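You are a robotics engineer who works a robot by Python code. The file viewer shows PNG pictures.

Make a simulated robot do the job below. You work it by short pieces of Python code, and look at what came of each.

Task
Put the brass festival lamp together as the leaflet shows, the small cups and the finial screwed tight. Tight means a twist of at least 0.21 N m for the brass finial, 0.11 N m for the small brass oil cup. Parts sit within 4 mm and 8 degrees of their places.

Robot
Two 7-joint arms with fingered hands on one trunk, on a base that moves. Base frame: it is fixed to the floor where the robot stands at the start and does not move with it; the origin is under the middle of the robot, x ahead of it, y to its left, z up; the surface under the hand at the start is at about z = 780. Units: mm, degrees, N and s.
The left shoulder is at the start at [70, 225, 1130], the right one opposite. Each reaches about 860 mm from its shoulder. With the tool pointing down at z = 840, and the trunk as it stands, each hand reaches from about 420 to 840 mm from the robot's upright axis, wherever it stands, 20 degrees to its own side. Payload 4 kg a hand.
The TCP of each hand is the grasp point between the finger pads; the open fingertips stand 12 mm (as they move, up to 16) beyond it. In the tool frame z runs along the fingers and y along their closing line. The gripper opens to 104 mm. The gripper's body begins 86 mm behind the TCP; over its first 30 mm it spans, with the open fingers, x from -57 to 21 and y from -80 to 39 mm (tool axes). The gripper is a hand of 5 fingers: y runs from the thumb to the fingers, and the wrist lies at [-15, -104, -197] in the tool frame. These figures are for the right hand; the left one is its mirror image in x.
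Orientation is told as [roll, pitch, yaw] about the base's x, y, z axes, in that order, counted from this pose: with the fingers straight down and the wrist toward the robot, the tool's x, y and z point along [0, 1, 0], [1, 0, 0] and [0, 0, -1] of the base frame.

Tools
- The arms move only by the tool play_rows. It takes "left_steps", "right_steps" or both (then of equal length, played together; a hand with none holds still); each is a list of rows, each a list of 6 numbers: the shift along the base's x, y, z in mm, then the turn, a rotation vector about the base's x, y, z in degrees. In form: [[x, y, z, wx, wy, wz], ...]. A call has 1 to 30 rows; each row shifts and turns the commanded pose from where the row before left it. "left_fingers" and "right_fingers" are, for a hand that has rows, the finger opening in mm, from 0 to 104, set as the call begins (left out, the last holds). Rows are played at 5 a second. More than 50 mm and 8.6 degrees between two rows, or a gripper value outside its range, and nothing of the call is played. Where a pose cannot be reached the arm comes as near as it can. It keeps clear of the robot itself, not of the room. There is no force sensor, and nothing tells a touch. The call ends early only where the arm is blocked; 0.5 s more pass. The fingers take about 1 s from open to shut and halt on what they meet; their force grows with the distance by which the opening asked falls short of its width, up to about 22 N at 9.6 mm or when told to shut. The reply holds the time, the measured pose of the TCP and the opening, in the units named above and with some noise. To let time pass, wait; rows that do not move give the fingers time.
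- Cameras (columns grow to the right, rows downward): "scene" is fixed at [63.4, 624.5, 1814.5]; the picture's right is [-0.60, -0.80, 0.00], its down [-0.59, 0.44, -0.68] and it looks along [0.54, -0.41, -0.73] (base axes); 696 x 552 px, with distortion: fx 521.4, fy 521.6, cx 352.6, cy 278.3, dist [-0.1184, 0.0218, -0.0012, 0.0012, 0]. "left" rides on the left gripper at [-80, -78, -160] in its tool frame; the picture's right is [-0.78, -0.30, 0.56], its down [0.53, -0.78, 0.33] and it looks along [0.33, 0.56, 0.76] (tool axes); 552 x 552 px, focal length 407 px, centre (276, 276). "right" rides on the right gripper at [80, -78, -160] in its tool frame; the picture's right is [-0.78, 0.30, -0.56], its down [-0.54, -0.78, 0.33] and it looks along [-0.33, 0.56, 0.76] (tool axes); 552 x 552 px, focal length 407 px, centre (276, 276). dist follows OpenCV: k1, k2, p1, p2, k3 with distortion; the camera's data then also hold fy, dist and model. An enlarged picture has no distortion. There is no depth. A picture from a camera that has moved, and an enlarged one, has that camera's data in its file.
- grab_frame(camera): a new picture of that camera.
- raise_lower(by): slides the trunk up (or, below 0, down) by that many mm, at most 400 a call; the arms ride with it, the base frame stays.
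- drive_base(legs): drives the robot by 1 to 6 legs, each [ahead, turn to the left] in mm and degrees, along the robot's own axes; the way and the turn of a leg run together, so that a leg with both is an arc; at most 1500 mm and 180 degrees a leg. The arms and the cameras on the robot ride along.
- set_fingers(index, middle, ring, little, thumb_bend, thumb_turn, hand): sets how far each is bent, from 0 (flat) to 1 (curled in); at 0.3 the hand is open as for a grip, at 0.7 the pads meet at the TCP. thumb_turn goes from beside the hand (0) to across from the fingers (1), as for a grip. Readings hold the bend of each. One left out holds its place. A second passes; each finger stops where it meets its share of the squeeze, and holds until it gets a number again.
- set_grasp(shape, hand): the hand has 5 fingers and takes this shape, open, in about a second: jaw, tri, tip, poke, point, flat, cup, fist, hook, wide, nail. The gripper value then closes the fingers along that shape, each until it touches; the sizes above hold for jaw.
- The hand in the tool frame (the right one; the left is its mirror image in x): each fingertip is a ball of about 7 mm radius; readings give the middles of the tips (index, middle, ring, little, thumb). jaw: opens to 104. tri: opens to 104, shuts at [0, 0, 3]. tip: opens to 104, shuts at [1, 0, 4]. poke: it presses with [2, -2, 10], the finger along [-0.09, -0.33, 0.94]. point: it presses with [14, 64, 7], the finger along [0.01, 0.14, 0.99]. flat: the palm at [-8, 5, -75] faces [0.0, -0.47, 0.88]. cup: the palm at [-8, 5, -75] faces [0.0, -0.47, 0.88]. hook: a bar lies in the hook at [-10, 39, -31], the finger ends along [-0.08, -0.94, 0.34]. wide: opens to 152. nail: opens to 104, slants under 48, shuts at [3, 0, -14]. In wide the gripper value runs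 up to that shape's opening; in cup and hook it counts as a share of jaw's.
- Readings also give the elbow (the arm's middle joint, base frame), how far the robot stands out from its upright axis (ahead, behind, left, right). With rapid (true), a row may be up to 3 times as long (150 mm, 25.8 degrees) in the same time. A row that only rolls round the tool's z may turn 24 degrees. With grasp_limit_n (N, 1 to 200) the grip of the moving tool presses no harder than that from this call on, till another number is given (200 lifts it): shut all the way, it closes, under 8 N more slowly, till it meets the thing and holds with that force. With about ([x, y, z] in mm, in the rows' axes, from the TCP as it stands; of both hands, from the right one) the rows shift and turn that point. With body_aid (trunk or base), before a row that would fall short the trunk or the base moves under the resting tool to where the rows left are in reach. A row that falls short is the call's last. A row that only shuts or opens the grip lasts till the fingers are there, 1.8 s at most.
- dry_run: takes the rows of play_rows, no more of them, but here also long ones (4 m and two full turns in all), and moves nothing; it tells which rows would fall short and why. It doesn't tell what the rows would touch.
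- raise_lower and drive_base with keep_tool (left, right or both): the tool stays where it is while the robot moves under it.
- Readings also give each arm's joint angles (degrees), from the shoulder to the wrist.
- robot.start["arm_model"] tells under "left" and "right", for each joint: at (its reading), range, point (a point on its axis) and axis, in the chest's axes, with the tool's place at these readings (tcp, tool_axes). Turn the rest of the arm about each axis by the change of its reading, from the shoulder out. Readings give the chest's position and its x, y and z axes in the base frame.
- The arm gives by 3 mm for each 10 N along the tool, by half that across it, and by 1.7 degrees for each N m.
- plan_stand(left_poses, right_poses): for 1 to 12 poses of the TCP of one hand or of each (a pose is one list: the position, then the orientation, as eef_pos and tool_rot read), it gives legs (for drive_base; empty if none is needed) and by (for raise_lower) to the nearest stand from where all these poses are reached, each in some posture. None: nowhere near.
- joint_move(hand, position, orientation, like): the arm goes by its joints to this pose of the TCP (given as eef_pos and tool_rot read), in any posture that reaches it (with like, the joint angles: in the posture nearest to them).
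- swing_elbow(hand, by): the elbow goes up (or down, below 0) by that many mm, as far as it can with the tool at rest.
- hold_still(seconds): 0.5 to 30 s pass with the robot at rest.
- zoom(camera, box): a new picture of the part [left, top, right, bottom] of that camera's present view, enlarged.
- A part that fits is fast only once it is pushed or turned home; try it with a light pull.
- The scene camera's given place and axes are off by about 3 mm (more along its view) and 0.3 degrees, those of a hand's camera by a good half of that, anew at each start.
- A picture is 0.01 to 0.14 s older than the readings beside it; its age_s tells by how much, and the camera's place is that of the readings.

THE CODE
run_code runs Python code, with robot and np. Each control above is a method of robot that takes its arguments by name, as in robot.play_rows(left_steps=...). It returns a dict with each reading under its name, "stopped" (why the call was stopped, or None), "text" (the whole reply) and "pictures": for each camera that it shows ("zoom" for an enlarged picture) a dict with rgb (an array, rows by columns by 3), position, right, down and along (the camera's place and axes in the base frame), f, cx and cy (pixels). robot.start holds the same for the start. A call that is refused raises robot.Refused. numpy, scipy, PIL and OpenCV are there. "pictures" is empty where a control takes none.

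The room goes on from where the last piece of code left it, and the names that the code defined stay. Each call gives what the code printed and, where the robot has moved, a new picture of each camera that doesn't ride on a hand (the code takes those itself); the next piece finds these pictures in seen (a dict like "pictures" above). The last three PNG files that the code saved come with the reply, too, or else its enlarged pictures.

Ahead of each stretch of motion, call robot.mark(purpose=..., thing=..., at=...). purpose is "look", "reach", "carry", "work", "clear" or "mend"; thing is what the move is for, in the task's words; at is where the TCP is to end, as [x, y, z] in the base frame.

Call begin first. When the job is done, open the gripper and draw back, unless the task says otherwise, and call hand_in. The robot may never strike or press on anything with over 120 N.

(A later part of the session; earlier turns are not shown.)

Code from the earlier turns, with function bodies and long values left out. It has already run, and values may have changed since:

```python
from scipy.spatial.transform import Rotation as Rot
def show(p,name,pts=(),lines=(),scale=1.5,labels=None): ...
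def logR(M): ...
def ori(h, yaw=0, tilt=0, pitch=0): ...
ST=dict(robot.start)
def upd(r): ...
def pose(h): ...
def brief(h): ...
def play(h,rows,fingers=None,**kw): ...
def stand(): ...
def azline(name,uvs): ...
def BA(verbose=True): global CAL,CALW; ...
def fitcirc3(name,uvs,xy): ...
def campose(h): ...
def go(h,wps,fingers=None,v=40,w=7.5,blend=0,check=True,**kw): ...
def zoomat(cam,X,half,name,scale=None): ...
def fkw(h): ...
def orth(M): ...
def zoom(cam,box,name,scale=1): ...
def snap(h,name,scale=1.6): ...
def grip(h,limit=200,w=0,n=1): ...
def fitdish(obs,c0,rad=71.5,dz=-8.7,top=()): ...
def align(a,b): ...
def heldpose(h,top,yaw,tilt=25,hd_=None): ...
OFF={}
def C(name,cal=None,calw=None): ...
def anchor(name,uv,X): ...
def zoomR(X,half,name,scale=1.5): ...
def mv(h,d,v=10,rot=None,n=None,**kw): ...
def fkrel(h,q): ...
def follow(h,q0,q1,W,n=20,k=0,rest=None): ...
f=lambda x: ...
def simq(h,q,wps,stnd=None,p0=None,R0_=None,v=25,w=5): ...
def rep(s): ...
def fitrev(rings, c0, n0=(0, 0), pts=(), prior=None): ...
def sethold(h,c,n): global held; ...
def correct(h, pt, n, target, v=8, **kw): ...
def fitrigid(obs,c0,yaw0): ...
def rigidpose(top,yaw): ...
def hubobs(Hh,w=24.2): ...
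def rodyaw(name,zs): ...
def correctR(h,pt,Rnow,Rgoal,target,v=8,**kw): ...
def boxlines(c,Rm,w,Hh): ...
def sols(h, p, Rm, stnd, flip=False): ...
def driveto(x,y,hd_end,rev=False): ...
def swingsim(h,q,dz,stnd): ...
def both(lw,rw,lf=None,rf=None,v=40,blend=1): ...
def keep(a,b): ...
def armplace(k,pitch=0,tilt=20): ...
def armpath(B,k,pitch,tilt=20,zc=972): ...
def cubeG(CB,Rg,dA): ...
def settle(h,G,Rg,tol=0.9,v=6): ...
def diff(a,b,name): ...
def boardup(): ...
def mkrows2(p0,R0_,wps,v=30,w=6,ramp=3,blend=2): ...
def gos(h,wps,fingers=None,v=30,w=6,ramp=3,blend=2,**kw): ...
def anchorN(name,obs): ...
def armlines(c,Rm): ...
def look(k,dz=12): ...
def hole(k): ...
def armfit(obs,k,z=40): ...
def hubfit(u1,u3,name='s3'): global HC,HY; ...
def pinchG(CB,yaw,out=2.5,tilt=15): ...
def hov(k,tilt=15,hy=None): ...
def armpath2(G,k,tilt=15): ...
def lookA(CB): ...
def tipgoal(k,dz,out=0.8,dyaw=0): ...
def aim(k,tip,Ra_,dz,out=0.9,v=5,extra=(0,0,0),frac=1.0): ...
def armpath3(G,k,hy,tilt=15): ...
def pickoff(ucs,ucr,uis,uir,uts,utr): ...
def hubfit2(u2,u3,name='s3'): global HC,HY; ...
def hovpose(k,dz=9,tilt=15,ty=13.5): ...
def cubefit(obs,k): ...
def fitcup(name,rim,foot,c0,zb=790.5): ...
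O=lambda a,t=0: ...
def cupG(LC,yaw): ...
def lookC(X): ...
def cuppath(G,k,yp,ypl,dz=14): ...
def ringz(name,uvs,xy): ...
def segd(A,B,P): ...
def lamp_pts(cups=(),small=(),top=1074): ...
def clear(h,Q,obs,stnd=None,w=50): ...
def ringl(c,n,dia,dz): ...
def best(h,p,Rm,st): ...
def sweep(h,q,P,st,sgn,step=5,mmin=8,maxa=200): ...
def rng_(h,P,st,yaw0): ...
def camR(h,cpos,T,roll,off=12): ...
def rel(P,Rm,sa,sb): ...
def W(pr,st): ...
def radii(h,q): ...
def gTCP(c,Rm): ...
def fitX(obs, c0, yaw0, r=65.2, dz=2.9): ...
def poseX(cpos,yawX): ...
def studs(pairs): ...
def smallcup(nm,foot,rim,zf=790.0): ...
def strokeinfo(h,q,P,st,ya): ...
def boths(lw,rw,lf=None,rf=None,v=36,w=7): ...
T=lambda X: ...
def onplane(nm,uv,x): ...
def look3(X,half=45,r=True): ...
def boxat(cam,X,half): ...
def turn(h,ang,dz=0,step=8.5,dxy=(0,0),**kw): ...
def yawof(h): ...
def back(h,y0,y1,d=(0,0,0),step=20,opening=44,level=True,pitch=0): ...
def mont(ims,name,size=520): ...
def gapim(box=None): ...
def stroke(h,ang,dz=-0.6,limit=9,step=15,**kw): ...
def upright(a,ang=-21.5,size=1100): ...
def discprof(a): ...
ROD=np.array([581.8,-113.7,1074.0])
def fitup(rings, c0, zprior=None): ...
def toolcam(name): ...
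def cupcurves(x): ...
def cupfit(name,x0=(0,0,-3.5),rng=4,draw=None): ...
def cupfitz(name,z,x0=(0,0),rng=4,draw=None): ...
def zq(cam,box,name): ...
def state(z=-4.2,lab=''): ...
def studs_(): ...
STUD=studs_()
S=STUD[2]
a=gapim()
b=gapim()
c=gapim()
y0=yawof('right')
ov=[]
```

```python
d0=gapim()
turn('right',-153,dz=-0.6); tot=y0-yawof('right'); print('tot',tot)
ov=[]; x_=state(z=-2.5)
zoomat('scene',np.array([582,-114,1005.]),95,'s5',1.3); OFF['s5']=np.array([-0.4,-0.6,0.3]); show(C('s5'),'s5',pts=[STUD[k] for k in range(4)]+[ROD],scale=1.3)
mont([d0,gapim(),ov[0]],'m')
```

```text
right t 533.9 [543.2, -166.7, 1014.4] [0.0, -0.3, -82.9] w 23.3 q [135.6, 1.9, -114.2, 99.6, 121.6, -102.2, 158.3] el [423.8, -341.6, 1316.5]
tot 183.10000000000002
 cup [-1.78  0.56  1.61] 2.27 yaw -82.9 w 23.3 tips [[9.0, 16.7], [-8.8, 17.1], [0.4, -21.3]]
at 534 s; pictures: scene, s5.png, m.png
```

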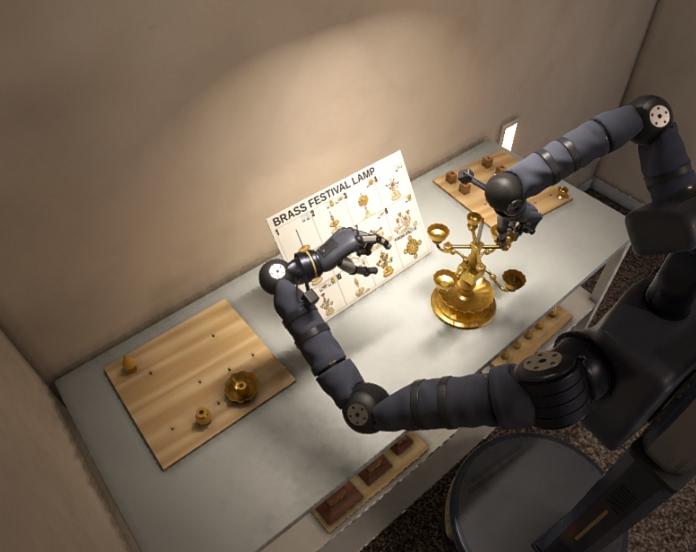

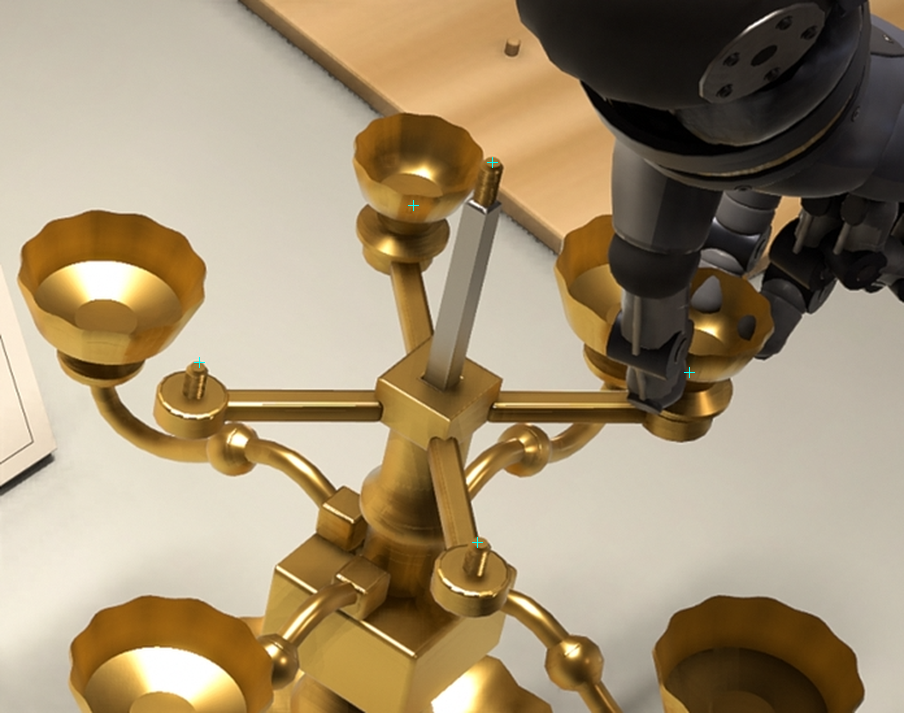

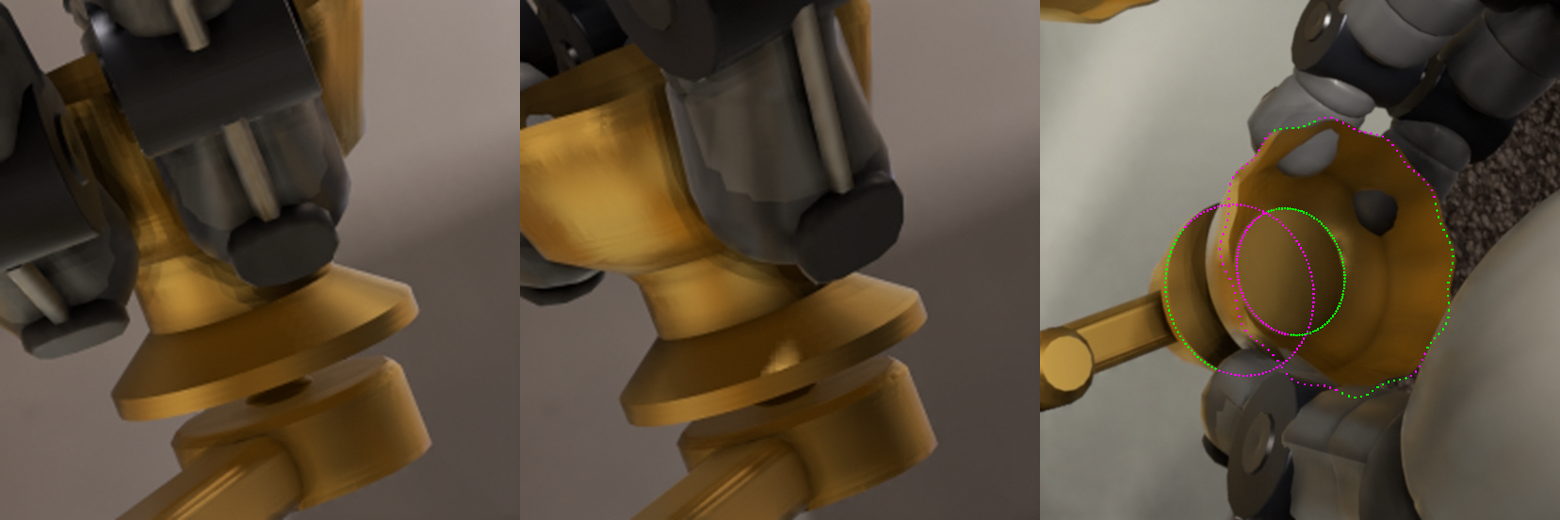

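```python
def back2(h,y1,theta,lean=6,d=(0,0,0),step=19,opening=44,lo=-10,hi=28):
    P,Rm=pose(h); y0=yawof(h); n=int(np.ceil(abs(y1-y0)/step))+1; wts=np.ones(n); wts[0]=wts[-1]=0.5; wts/=wts.sum(); s_=np.r_[0,np.cumsum(wts)]
    u=np.array([np.cos(np.radians(theta)),np.sin(np.radians(theta)),0]); ax=np.cross(u,[0,0,1.]); Rs=[]
    for f in s_:
        ps=y0+(y1-y0)*f; b=np.interp(ps-theta,[lo-45,lo,hi,min(hi+45,max(y1-theta,hi+1))],[0,1,1,0]) if lean else 0
        if f==0 or f>0.9999: b=0
        Rs.append(Rot.from_rotvec(ax*lean*b,degrees=True).as_matrix()@ori(h,ps))
    rows=[[float(x) for x in np.r_[np.array(d)*wts[i],np.degrees(logR(Rs[i+1]@Rs[i].T))]] for i in range(n)]
    dd=robot.dry_run(**{h+'_steps':rows})['text'].split('\n')[0]
    if 'every row' not in dd: print('NOT MOVED',dd); return None
    play(h,[[0]*6],fingers=opening)
    r=play(h,rows,rapid=True); brief(h); return r
def lampview(name='s5'):
    zoomat('scene',np.array([582,-114,1005.]),95,name,1.3); OFF[name]=np.array([-0.4,-0.6,0.3]); show(C(name),name,pts=[STUD[k] for k in range(4)]+[ROD],scale=1.3)
e0=gapim()
back2('right',100,51)
ov=[]; x_=state(z=-2.5); lampview()
mont([e0,gapim(),ov[0]],'m')
```

```text
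right t 538.1 [543.9, -166.7, 1013.1] [-0.3, -0.1, 100.5] w 44.2 q [105.0, 38.0, -86.2, 106.1, 126.5, -68.5, -37.0] el [435.5, -536.7, 1157.5]
 cup [-2.24  1.01  4.92] 3.22 yaw 100.5 w 44.2 tips [[9.6, 28.9], [-9.8, 30.5], [-0.2, -29.7]]
at 538 s; pictures: scene, s5.png, m.png
```

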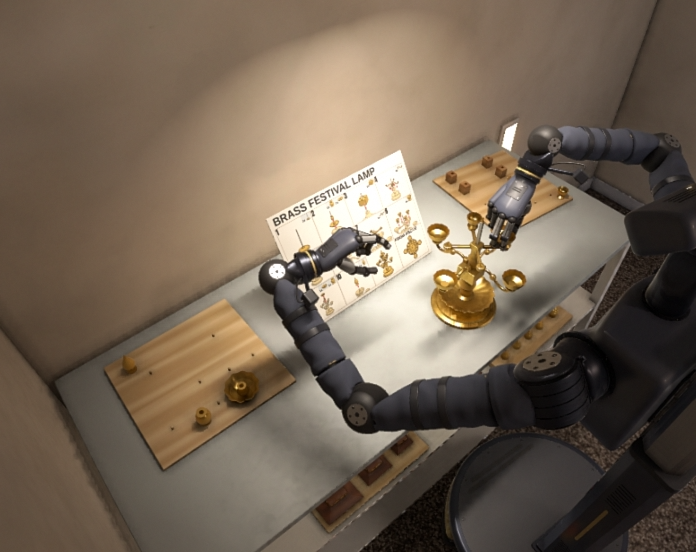

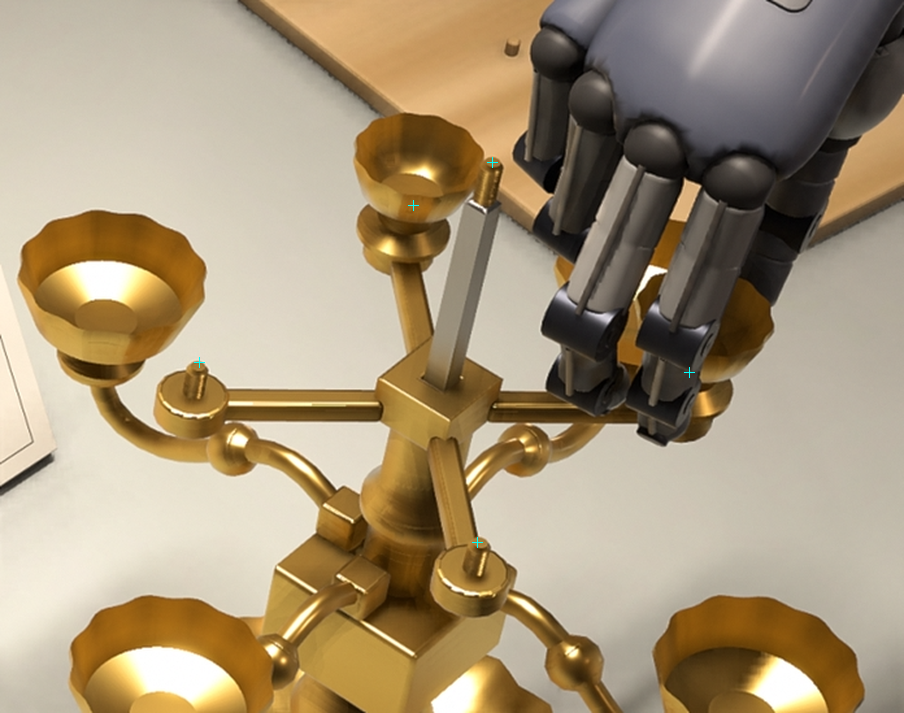

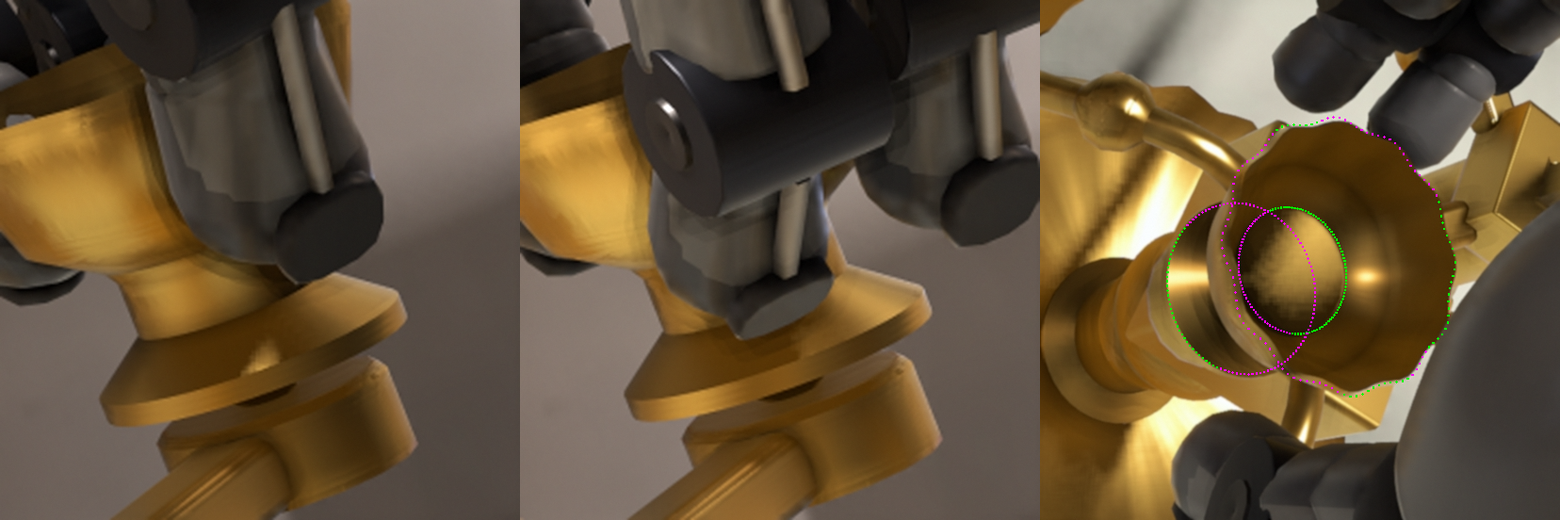

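```python
def cyc(ang,dz=-0.5,limit=9,zr=-3,dxy=(0,0),step=8.5):
    global tot
    y_=yawof('right'); r=stroke('right',ang,dz=dz,limit=limit,step=step,dxy=dxy)
    if r is None: return
    tot+=y_-yawof('right'); print('tot',round(tot,1)); return state(z=zr)
ov=[]; e0=gapim()
cyc(-183); lampview()
mont([e0,gapim(),ov[0]],'m')
```

```text
right t 544.5 [542.9, -167.0, 1013.2] [0.0, -0.1, -82.8] w 22.2 q [136.7, 1.5, -115.3, 99.8, 122.4, -100.9, 157.6] el [419.1, -337.0, 1319.5]
tot 366.4
 cup [-3.25  0.81  4.14] 2.13 yaw -82.8 w 22.2 tips [[9.1, 16.5], [-9.3, 16.5], [0.8, -20.7]]
at 544 s; pictures: scene, s5.png, m.png
```

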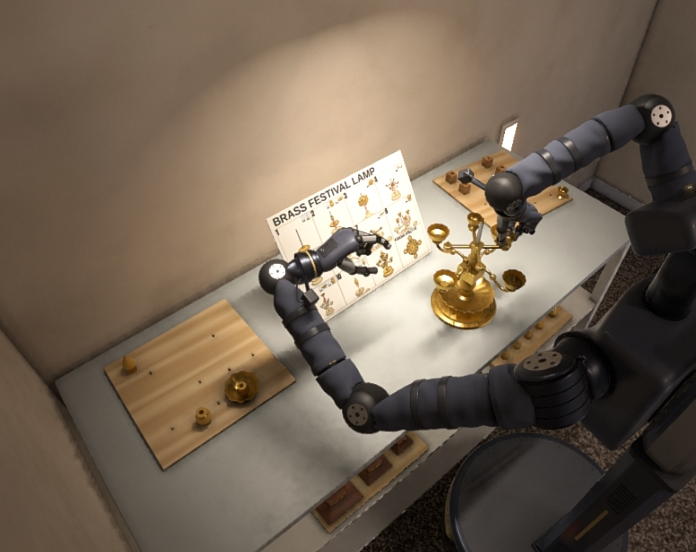

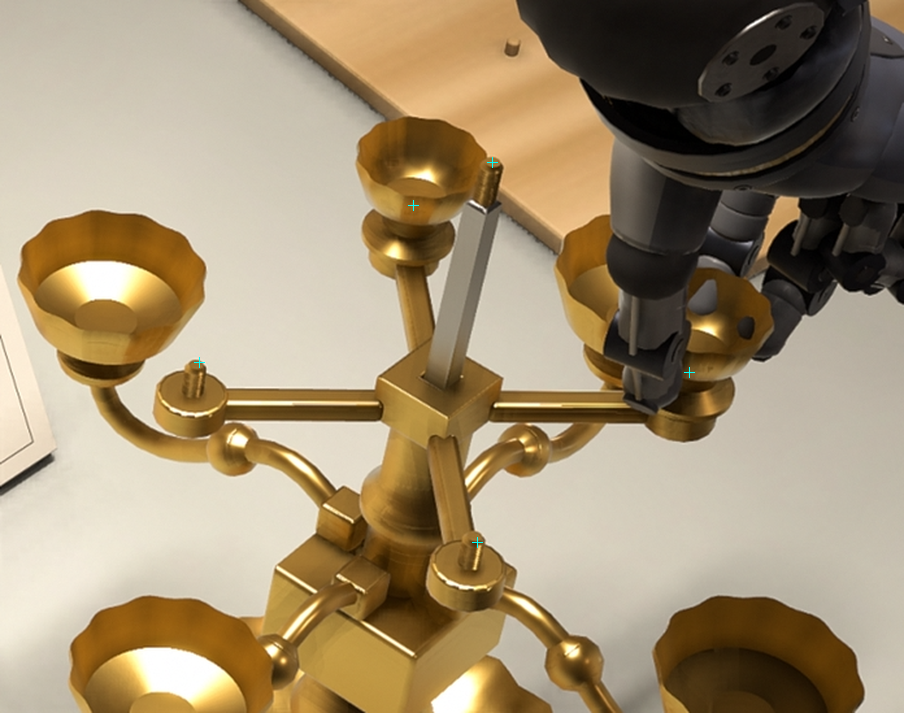

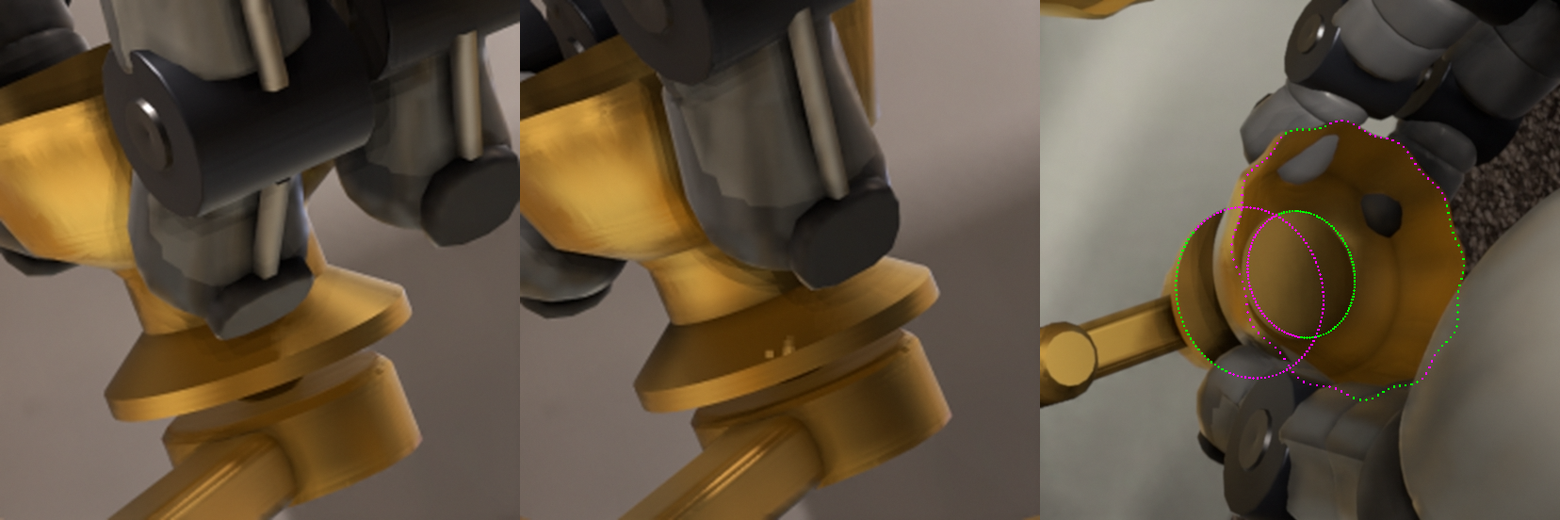

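```python
ov=[]; ims=[]
back2('right',100,51,d=(0,0,0.5)); x_=state(z=-4.5)
if np.hypot(*x_[:2])<3:
    cyc(-183,dz=-0.3,zr=-4.5); ims.append(gapim())
    back2('right',100,51); x_=state(z=-4.5); ims.append(gapim())
    if np.hypot(*x_[:2])<3:
        cyc(-183,dz=-0.4,zr=-4.5); ims.append(gapim())
lampview()
mont(ims+ov[-3:],'m')
```

```text
right t 548.6 [543.1, -166.0, 1014.5] [0.1, -0.2, 100.1] w 43.8 q [105.4, 38.1, -86.5, 106.1, 127.1, -68.4, -37.0] el [435.4, -538.2, 1156.6]
 cup [0.44 1.45 8.23] 3.13 yaw 100.1 w 43.8 tips [[8.2, 29.5], [-8.9, 28.3], [0.0, -30.0]]
right t 554.9 [542.9, -166.2, 1014.9] [0.0, 0.0, -83.2] w 20.6 q [137.5, 1.2, -116.2, 99.4, 123.3, -100.4, 157.2] el [412.4, -337.4, 1323.6]
tot 549.7
 cup [-1.47 -1.62  0.96] 2.08 yaw -83.2 w 20.6 tips [[9.3, 16.4], [-9.3, 17.6], [-1.0, -22.0]]
right t 559.7 [543.8, -165.4, 1012.7] [0.1, -0.1, 100.1] w 44.4 q [104.4, 37.9, -85.5, 105.8, 126.3, -69.0, -36.6] el [436.9, -537.5, 1153.0]
 cup [0.87 1.16 5.91] 3.0 yaw 100.1 w 44.4 tips [[8.6, 29.4], [-8.7, 29.2], [0.2, -29.5]]
right t 567.2 [544.3, -166.9, 1014.4] [-0.2, 0.0, -82.8] w 21.3 q [135.0, 2.4, -113.5, 99.7, 120.9, -102.8, 158.4] el [425.3, -347.0, 1313.2]
tot 732.6
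 cup [-0.38  0.36  0.82] 2.67 yaw -82.8 w 21.3 tips [[10.6, 17.9], [-8.8, 16.8], [-0.5, -20.0]]
at 567 s; pictures: scene, s5.png, m.png
```

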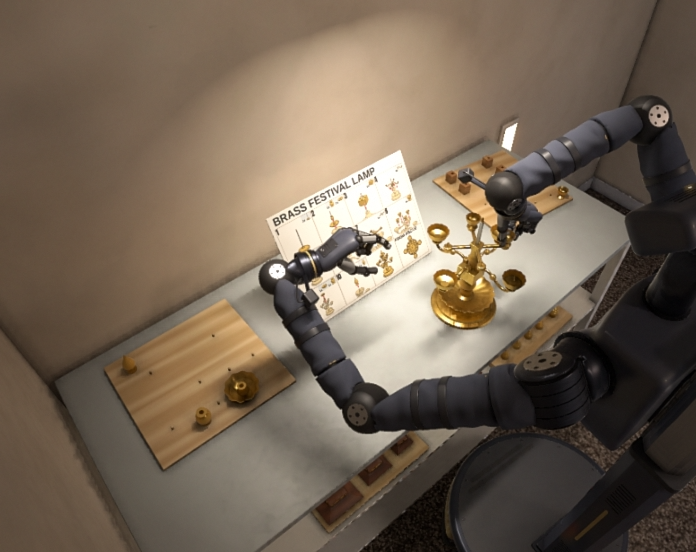

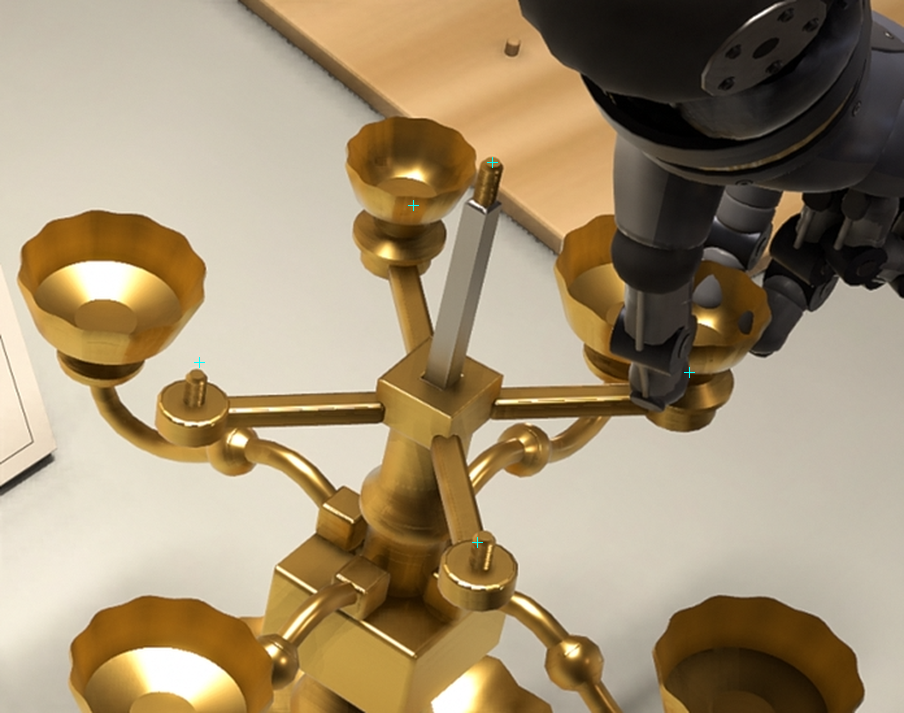

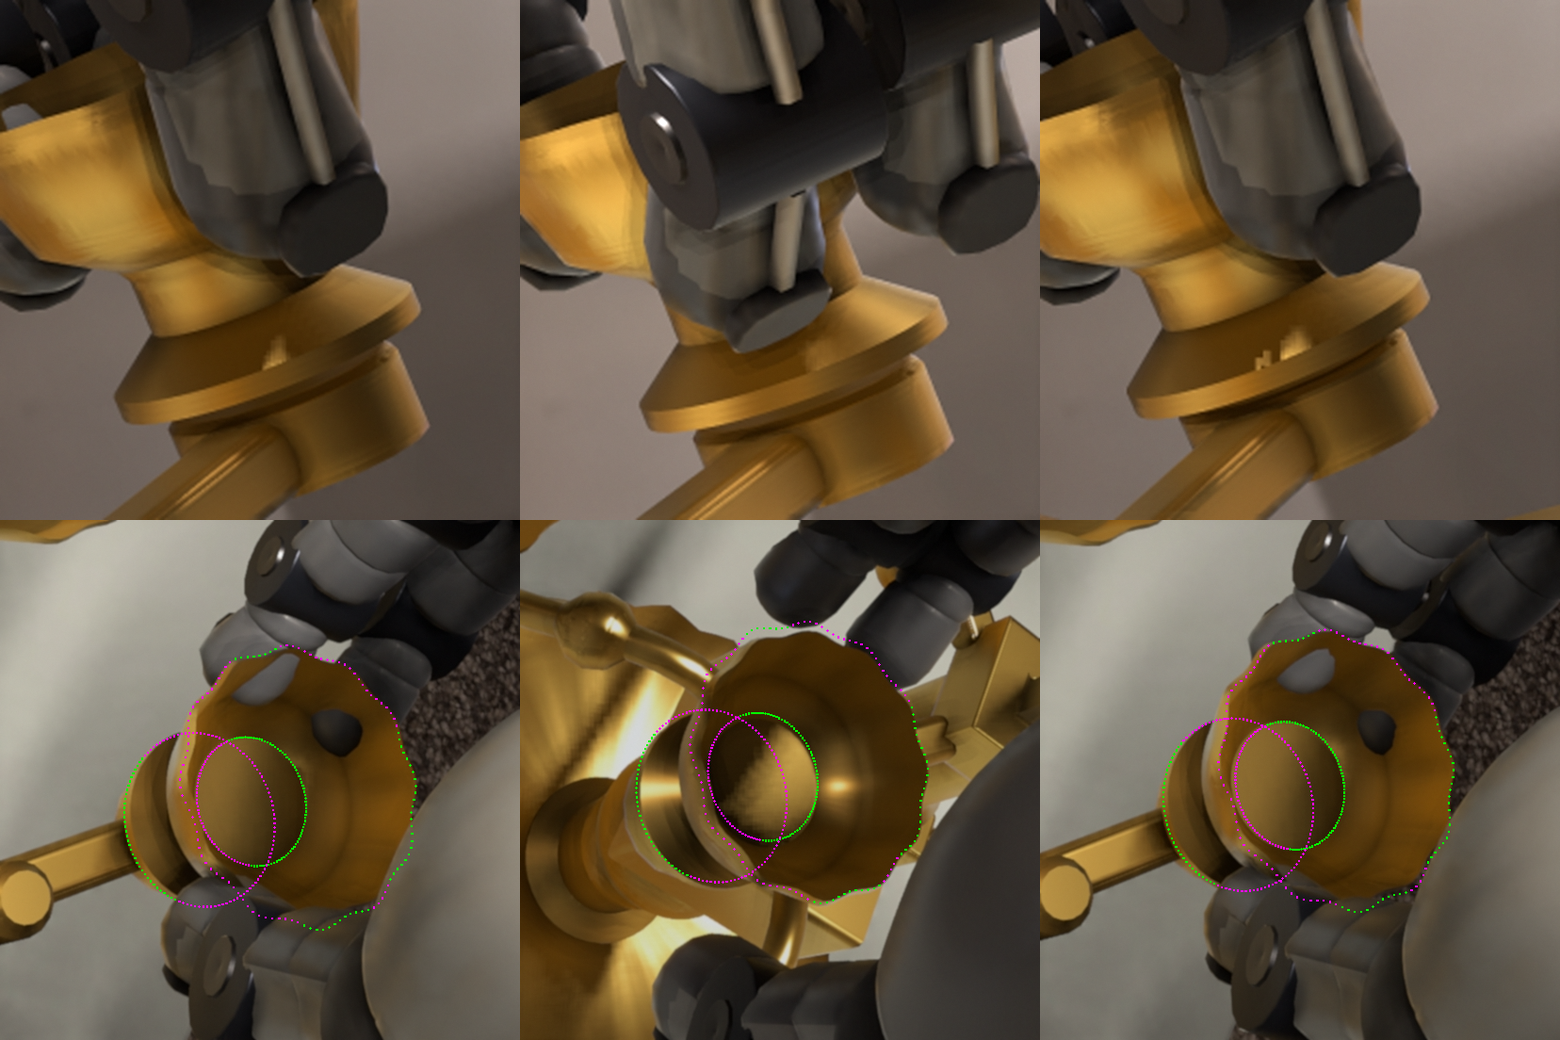

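```python
ov=[]; ims=[]; tot-=15
back2('right',103,51,d=(-0.5,0.5,0)); x0_=state(z=-4.2)
if np.hypot(*x0_[:2])<3.5:
    x1_=cyc(-188,dz=-0.5,zr=-4.2,limit=10); ims.append(gapim())
    back2('right',103,51); x2_=state(z=-4.2); ims.append(gapim())
lampview()
mont(ims+ov[-3:],'m')
```

```text
right t 571.3 [541.9, -164.1, 1015.4] [0.2, -0.2, 103.0] w 43.7 q [103.5, 37.2, -84.6, 105.1, 127.1, -70.7, -39.1] el [439.0, -533.4, 1153.3]
 cup [-1.67 -3.32  7.99] 2.79 yaw 103.0 w 43.7 tips [[9.6, 29.4], [-8.1, 29.5], [0.3, -29.5]]
at 571 s; pictures: scene, s5.png, m.png
```

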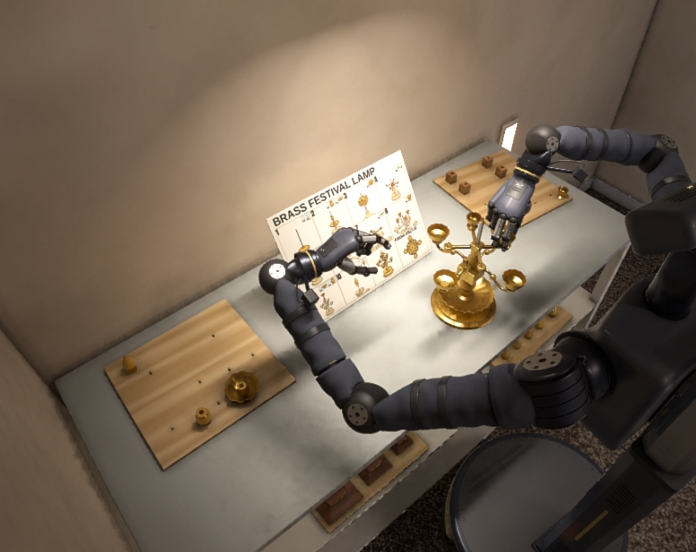

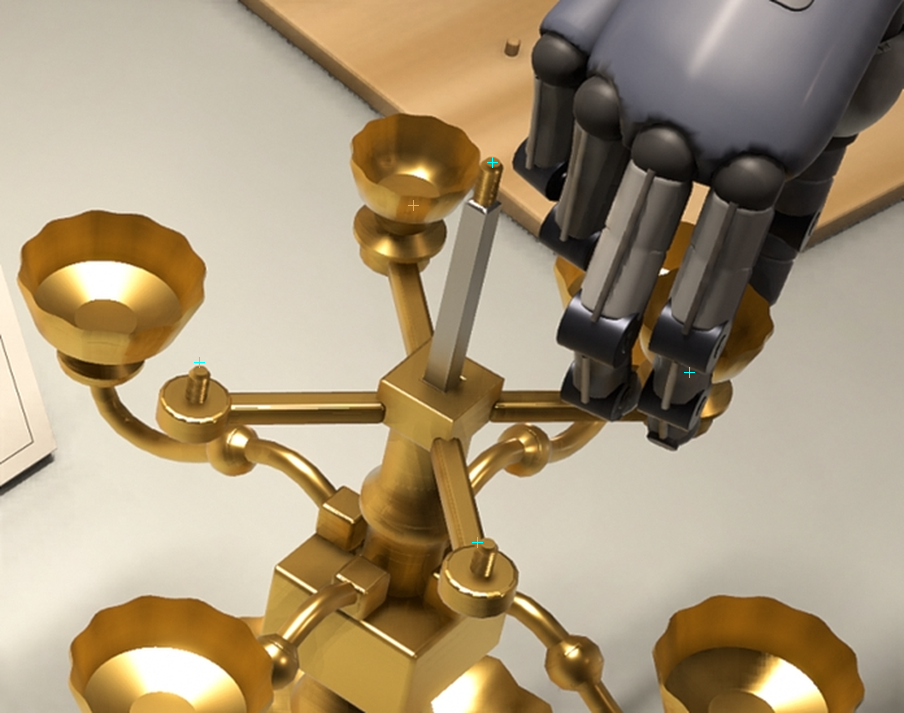

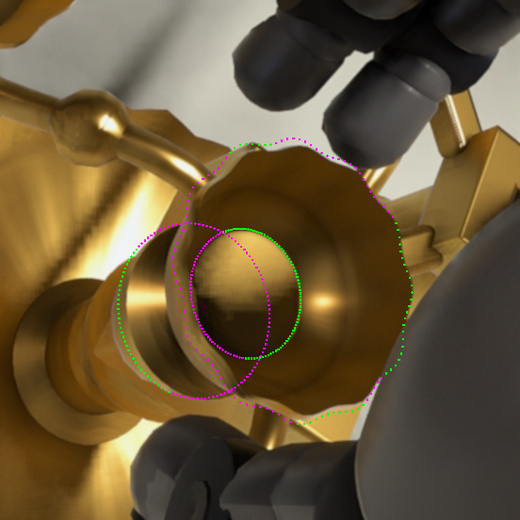

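```python
ov=[]; ims=[]
mv('right',[1.3,-2.0,-0.8],v=4); x0_=state(z=-4.2)
if np.hypot(*x0_[:2])<2.5:
    x1_=cyc(-188,dz=-0.5,zr=-4.2,limit=10); ims.append(gapim())
    back2('right',103,51); x2_=state(z=-4.2); ims.append(gapim())
lampview()
mont(ims+ov[-3:],'m')
```

```text
right t 572.0 [543.9, -167.2, 1012.5] [0.2, -0.1, 102.8] w 43.7 q [103.4, 37.5, -84.6, 104.9, 126.9, -70.8, -39.3] el [439.7, -532.6, 1148.5]
 cup [-0.75  0.37  8.35] 2.87 yaw 102.8 w 43.7 tips [[9.6, 29.4], [-8.1, 29.5], [0.3, -29.5]]
right t 578.5 [545.2, -166.6, 1014.7] [0.1, 0.1, -85.0] w 21.6 q [135.5, 1.9, -114.7, 98.7, 122.5, -102.4, 159.3] el [421.9, -338.9, 1313.5]
tot 905.4
 cup [-2.48 -0.4   1.26] 2.12 yaw -85.0 w 21.6 tips [[8.2, 16.5], [-8.6, 17.2], [0.1, -20.8]]
right t 582.7 [545.0, -167.1, 1014.4] [0.1, 0.0, 103.3] w 44.4 q [102.0, 37.0, -82.6, 104.5, 126.0, -72.3, -39.0] el [438.5, -535.7, 1144.1]
 cup [ 0.93  0.88 13.22] 3.01 yaw 103.3 w 44.4 tips [[7.4, 29.0], [-8.9, 29.1], [0.6, -30.1]]
at 583 s; pictures: scene, s5.png, m.png
```

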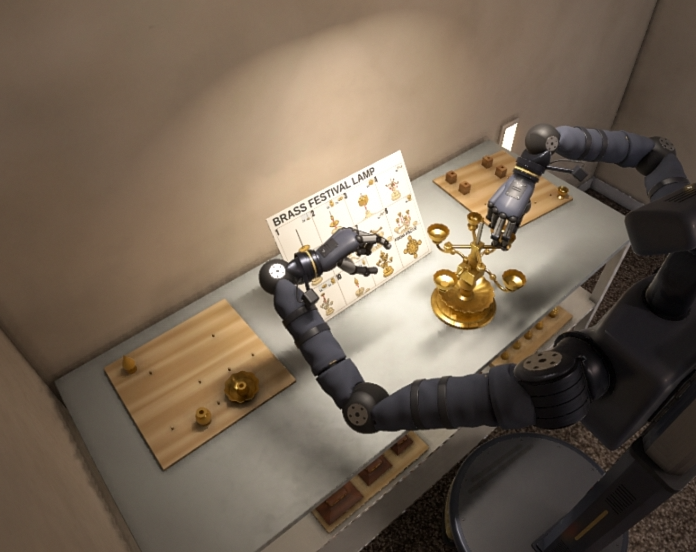

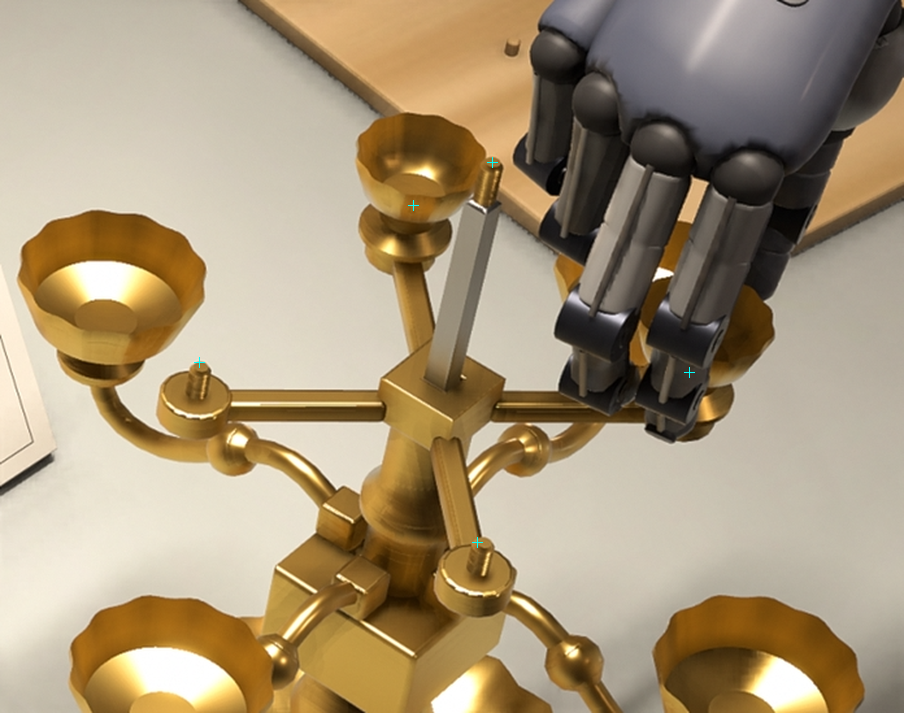

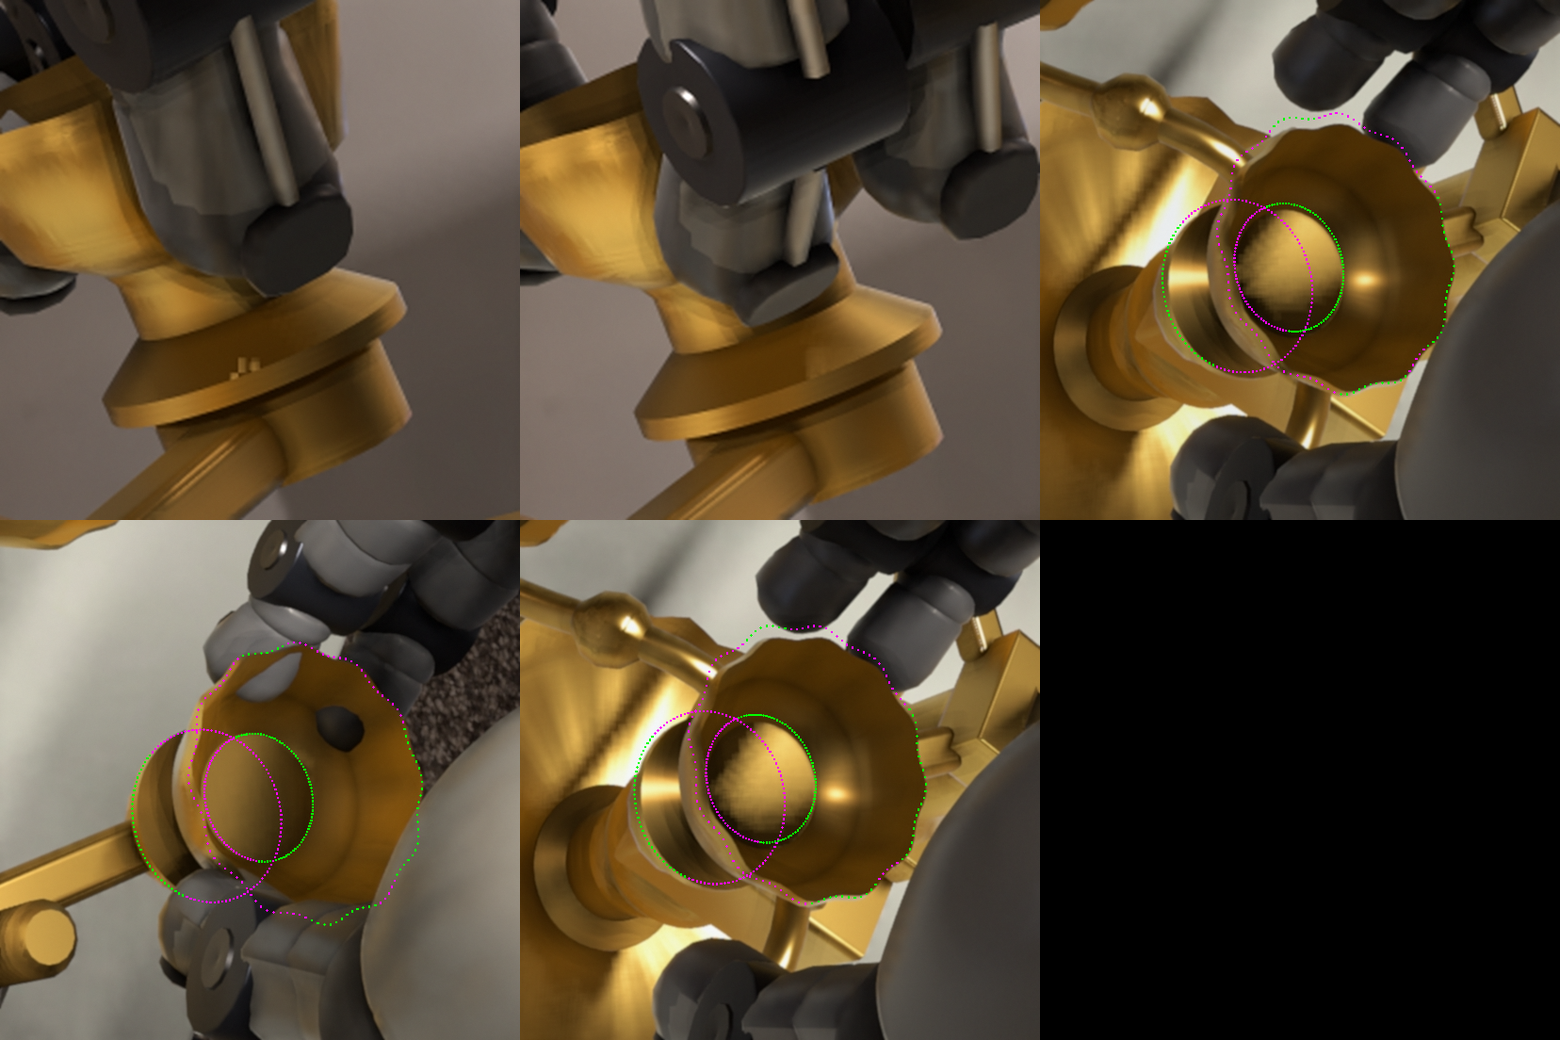

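```python
a=zq('left',boxat('left',STUD[2]+[0,0,-13],16),'La'); b=zq('left',boxat('left',STUD[3]+[0,0,-13],16),'Lc')
mont([a,b],'m',780)
```

```text
at 583 s; pictures: m.png
```

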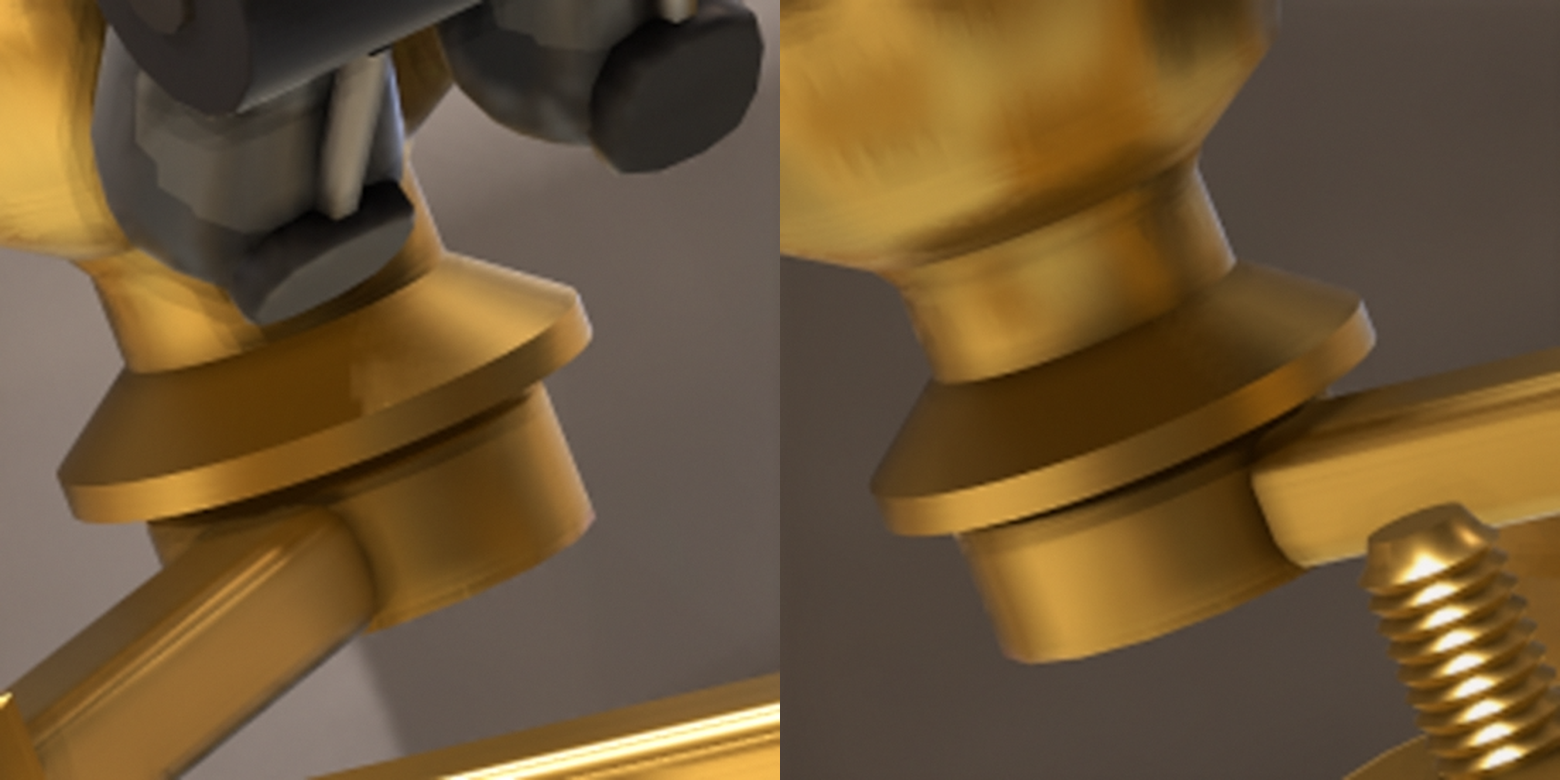

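```python
ov=[]
mv('right',[-0.8,0.3,-0.8],v=4,n=1) if False else None
play('right',[[-0.8,0.3,-0.8,0,0,0]],fingers=0,grasp_limit_n=14); xa=state(z=-4.2,lab='grip'); ya=yawof('right')
def inch(steps,zr=-4.2,lim=6):
    global xa
    for a in steps:
        turn('right',-a,dz=-a/360); x=state(z=zr); lag=(xa[2]-x[2]+15)%30-15; th=ST['right_fingertips'][4][0]
        print('   turned',round(ya-yawof('right'),1),'lag',round(lag,1),'thumb x',th)
        if lag>lim or th<-3: return True
    return False
st=inch([50,35,25,25])
mont(ov[-6:],'m')
```

```text
grip cup [ 0.26  0.13 12.92] 3.02 yaw 103.2 w 35.3 tips [[8.4, 23.4], [-10.2, 23.9], [0.3, -25.7]]
right t 585.3 [542.6, -165.3, 1012.0] [0.0, 0.1, 52.8] w 23.7 q [117.3, 42.3, -95.4, 123.2, 97.4, -56.6, 28.2] el [399.6, -556.4, 1202.1]
 cup [-1.93 -0.05  0.51] 2.42 yaw 52.8 w 23.7 tips [[9.3, 16.6], [-7.8, 17.9], [-0.2, -21.7]]
   turned 50.4 lag 12.4 thumb x -0.2
at 585 s; pictures: scene, m.png
```

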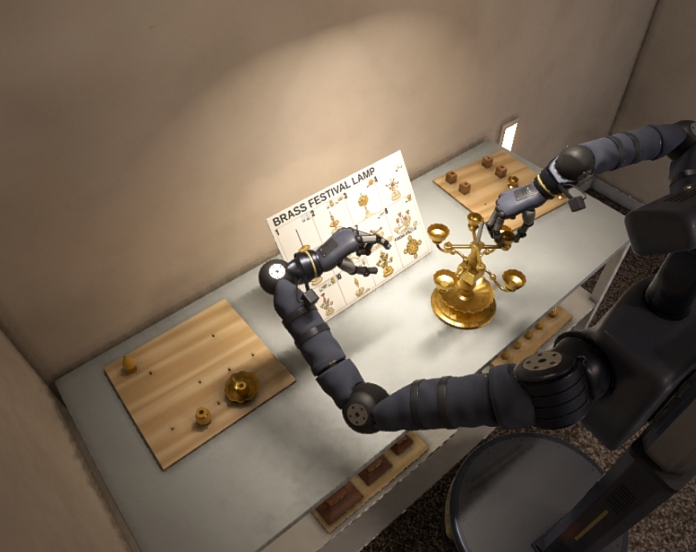

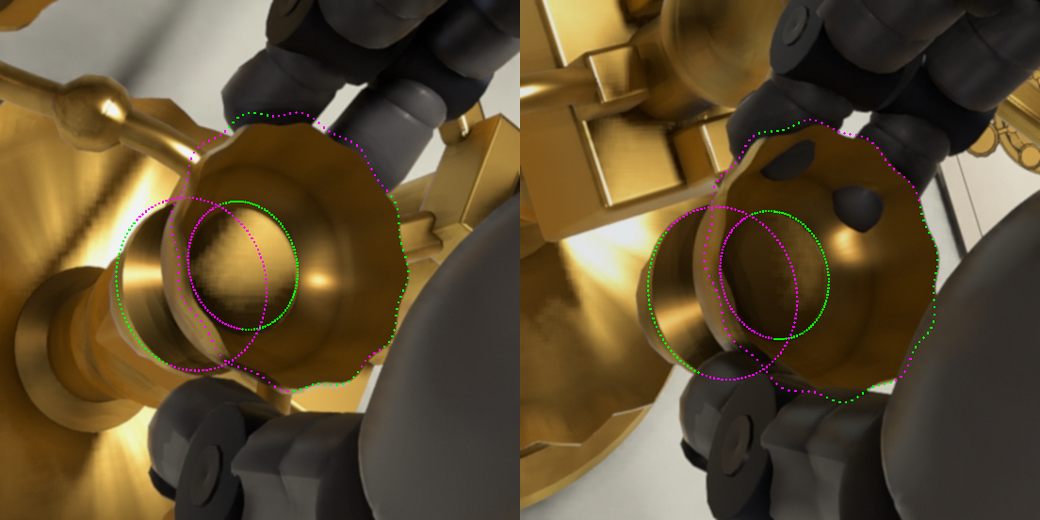

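```python
xa=state(z=-4.2); ya=yawof('right'); ov=[]
st=inch([35,30,25,20]); print(st)
mont(ov[-6:]+[gapim()],'m')
```

```text
cup [-1.9  -0.05  0.64] 2.42 yaw 52.8 w 23.7 tips [[9.3, 16.6], [-7.8, 17.9], [-0.2, -21.7]]
right t 586.9 [543.6, -167.2, 1012.1] [0.1, 0.2, 17.7] w 23.4 q [126.8, 34.5, -101.0, 128.3, 84.1, -68.4, 76.8] el [400.9, -514.8, 1250.6]
 cup [-1.24  0.1   9.72] 1.9 yaw 17.7 w 23.4 tips [[9.3, 16.6], [-8.6, 16.4], [-0.2, -21.7]]
   turned 35.1 lag -9.1 thumb x -0.2
right t 588.2 [543.6, -166.9, 1011.7] [0.3, 0.2, -12.0] w 21.7 q [131.3, 23.3, -103.3, 125.3, 87.8, -82.7, 108.3] el [411.2, -463.4, 1287.7]
 cup [-1.8  -1.13  2.56] 2.3 yaw -12.0 w 21.7 tips [[9.1, 16.8], [-7.5, 17.2], [-0.2, -21.7]]
   turned 64.8 lag -1.9 thumb x -0.2
right t 589.4 [543.6, -167.3, 1011.7] [0.0, -0.1, -37.1] w 21.2 q [133.2, 14.2, -105.6, 118.0, 97.4, -92.6, 128.9] el [421.9, -410.0, 1305.2]
 cup [-1.87 -0.96  0.13] 2.6 yaw -37.1 w 21.2 tips [[9.1, 16.8], [-9.6, 17.3], [-0.2, -21.7]]
   turned 89.9 lag 0.5 thumb x -0.2
right t 590.6 [543.5, -166.8, 1012.2] [-0.1, 0.0, -56.9] w 21.2 q [133.0, 8.7, -107.3, 110.3, 106.4, -99.2, 143.0] el [424.8, -378.2, 1305.6]
 cup [-2.25 -0.77 29.61] 2.5 yaw -56.9 w 21.2 tips [[9.1, 16.8], [-9.6, 17.3], [-0.2, -21.7]]
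   turned 109.7 lag 1.0 thumb x -0.2
False
at 591 s; pictures: scene, m.png
```

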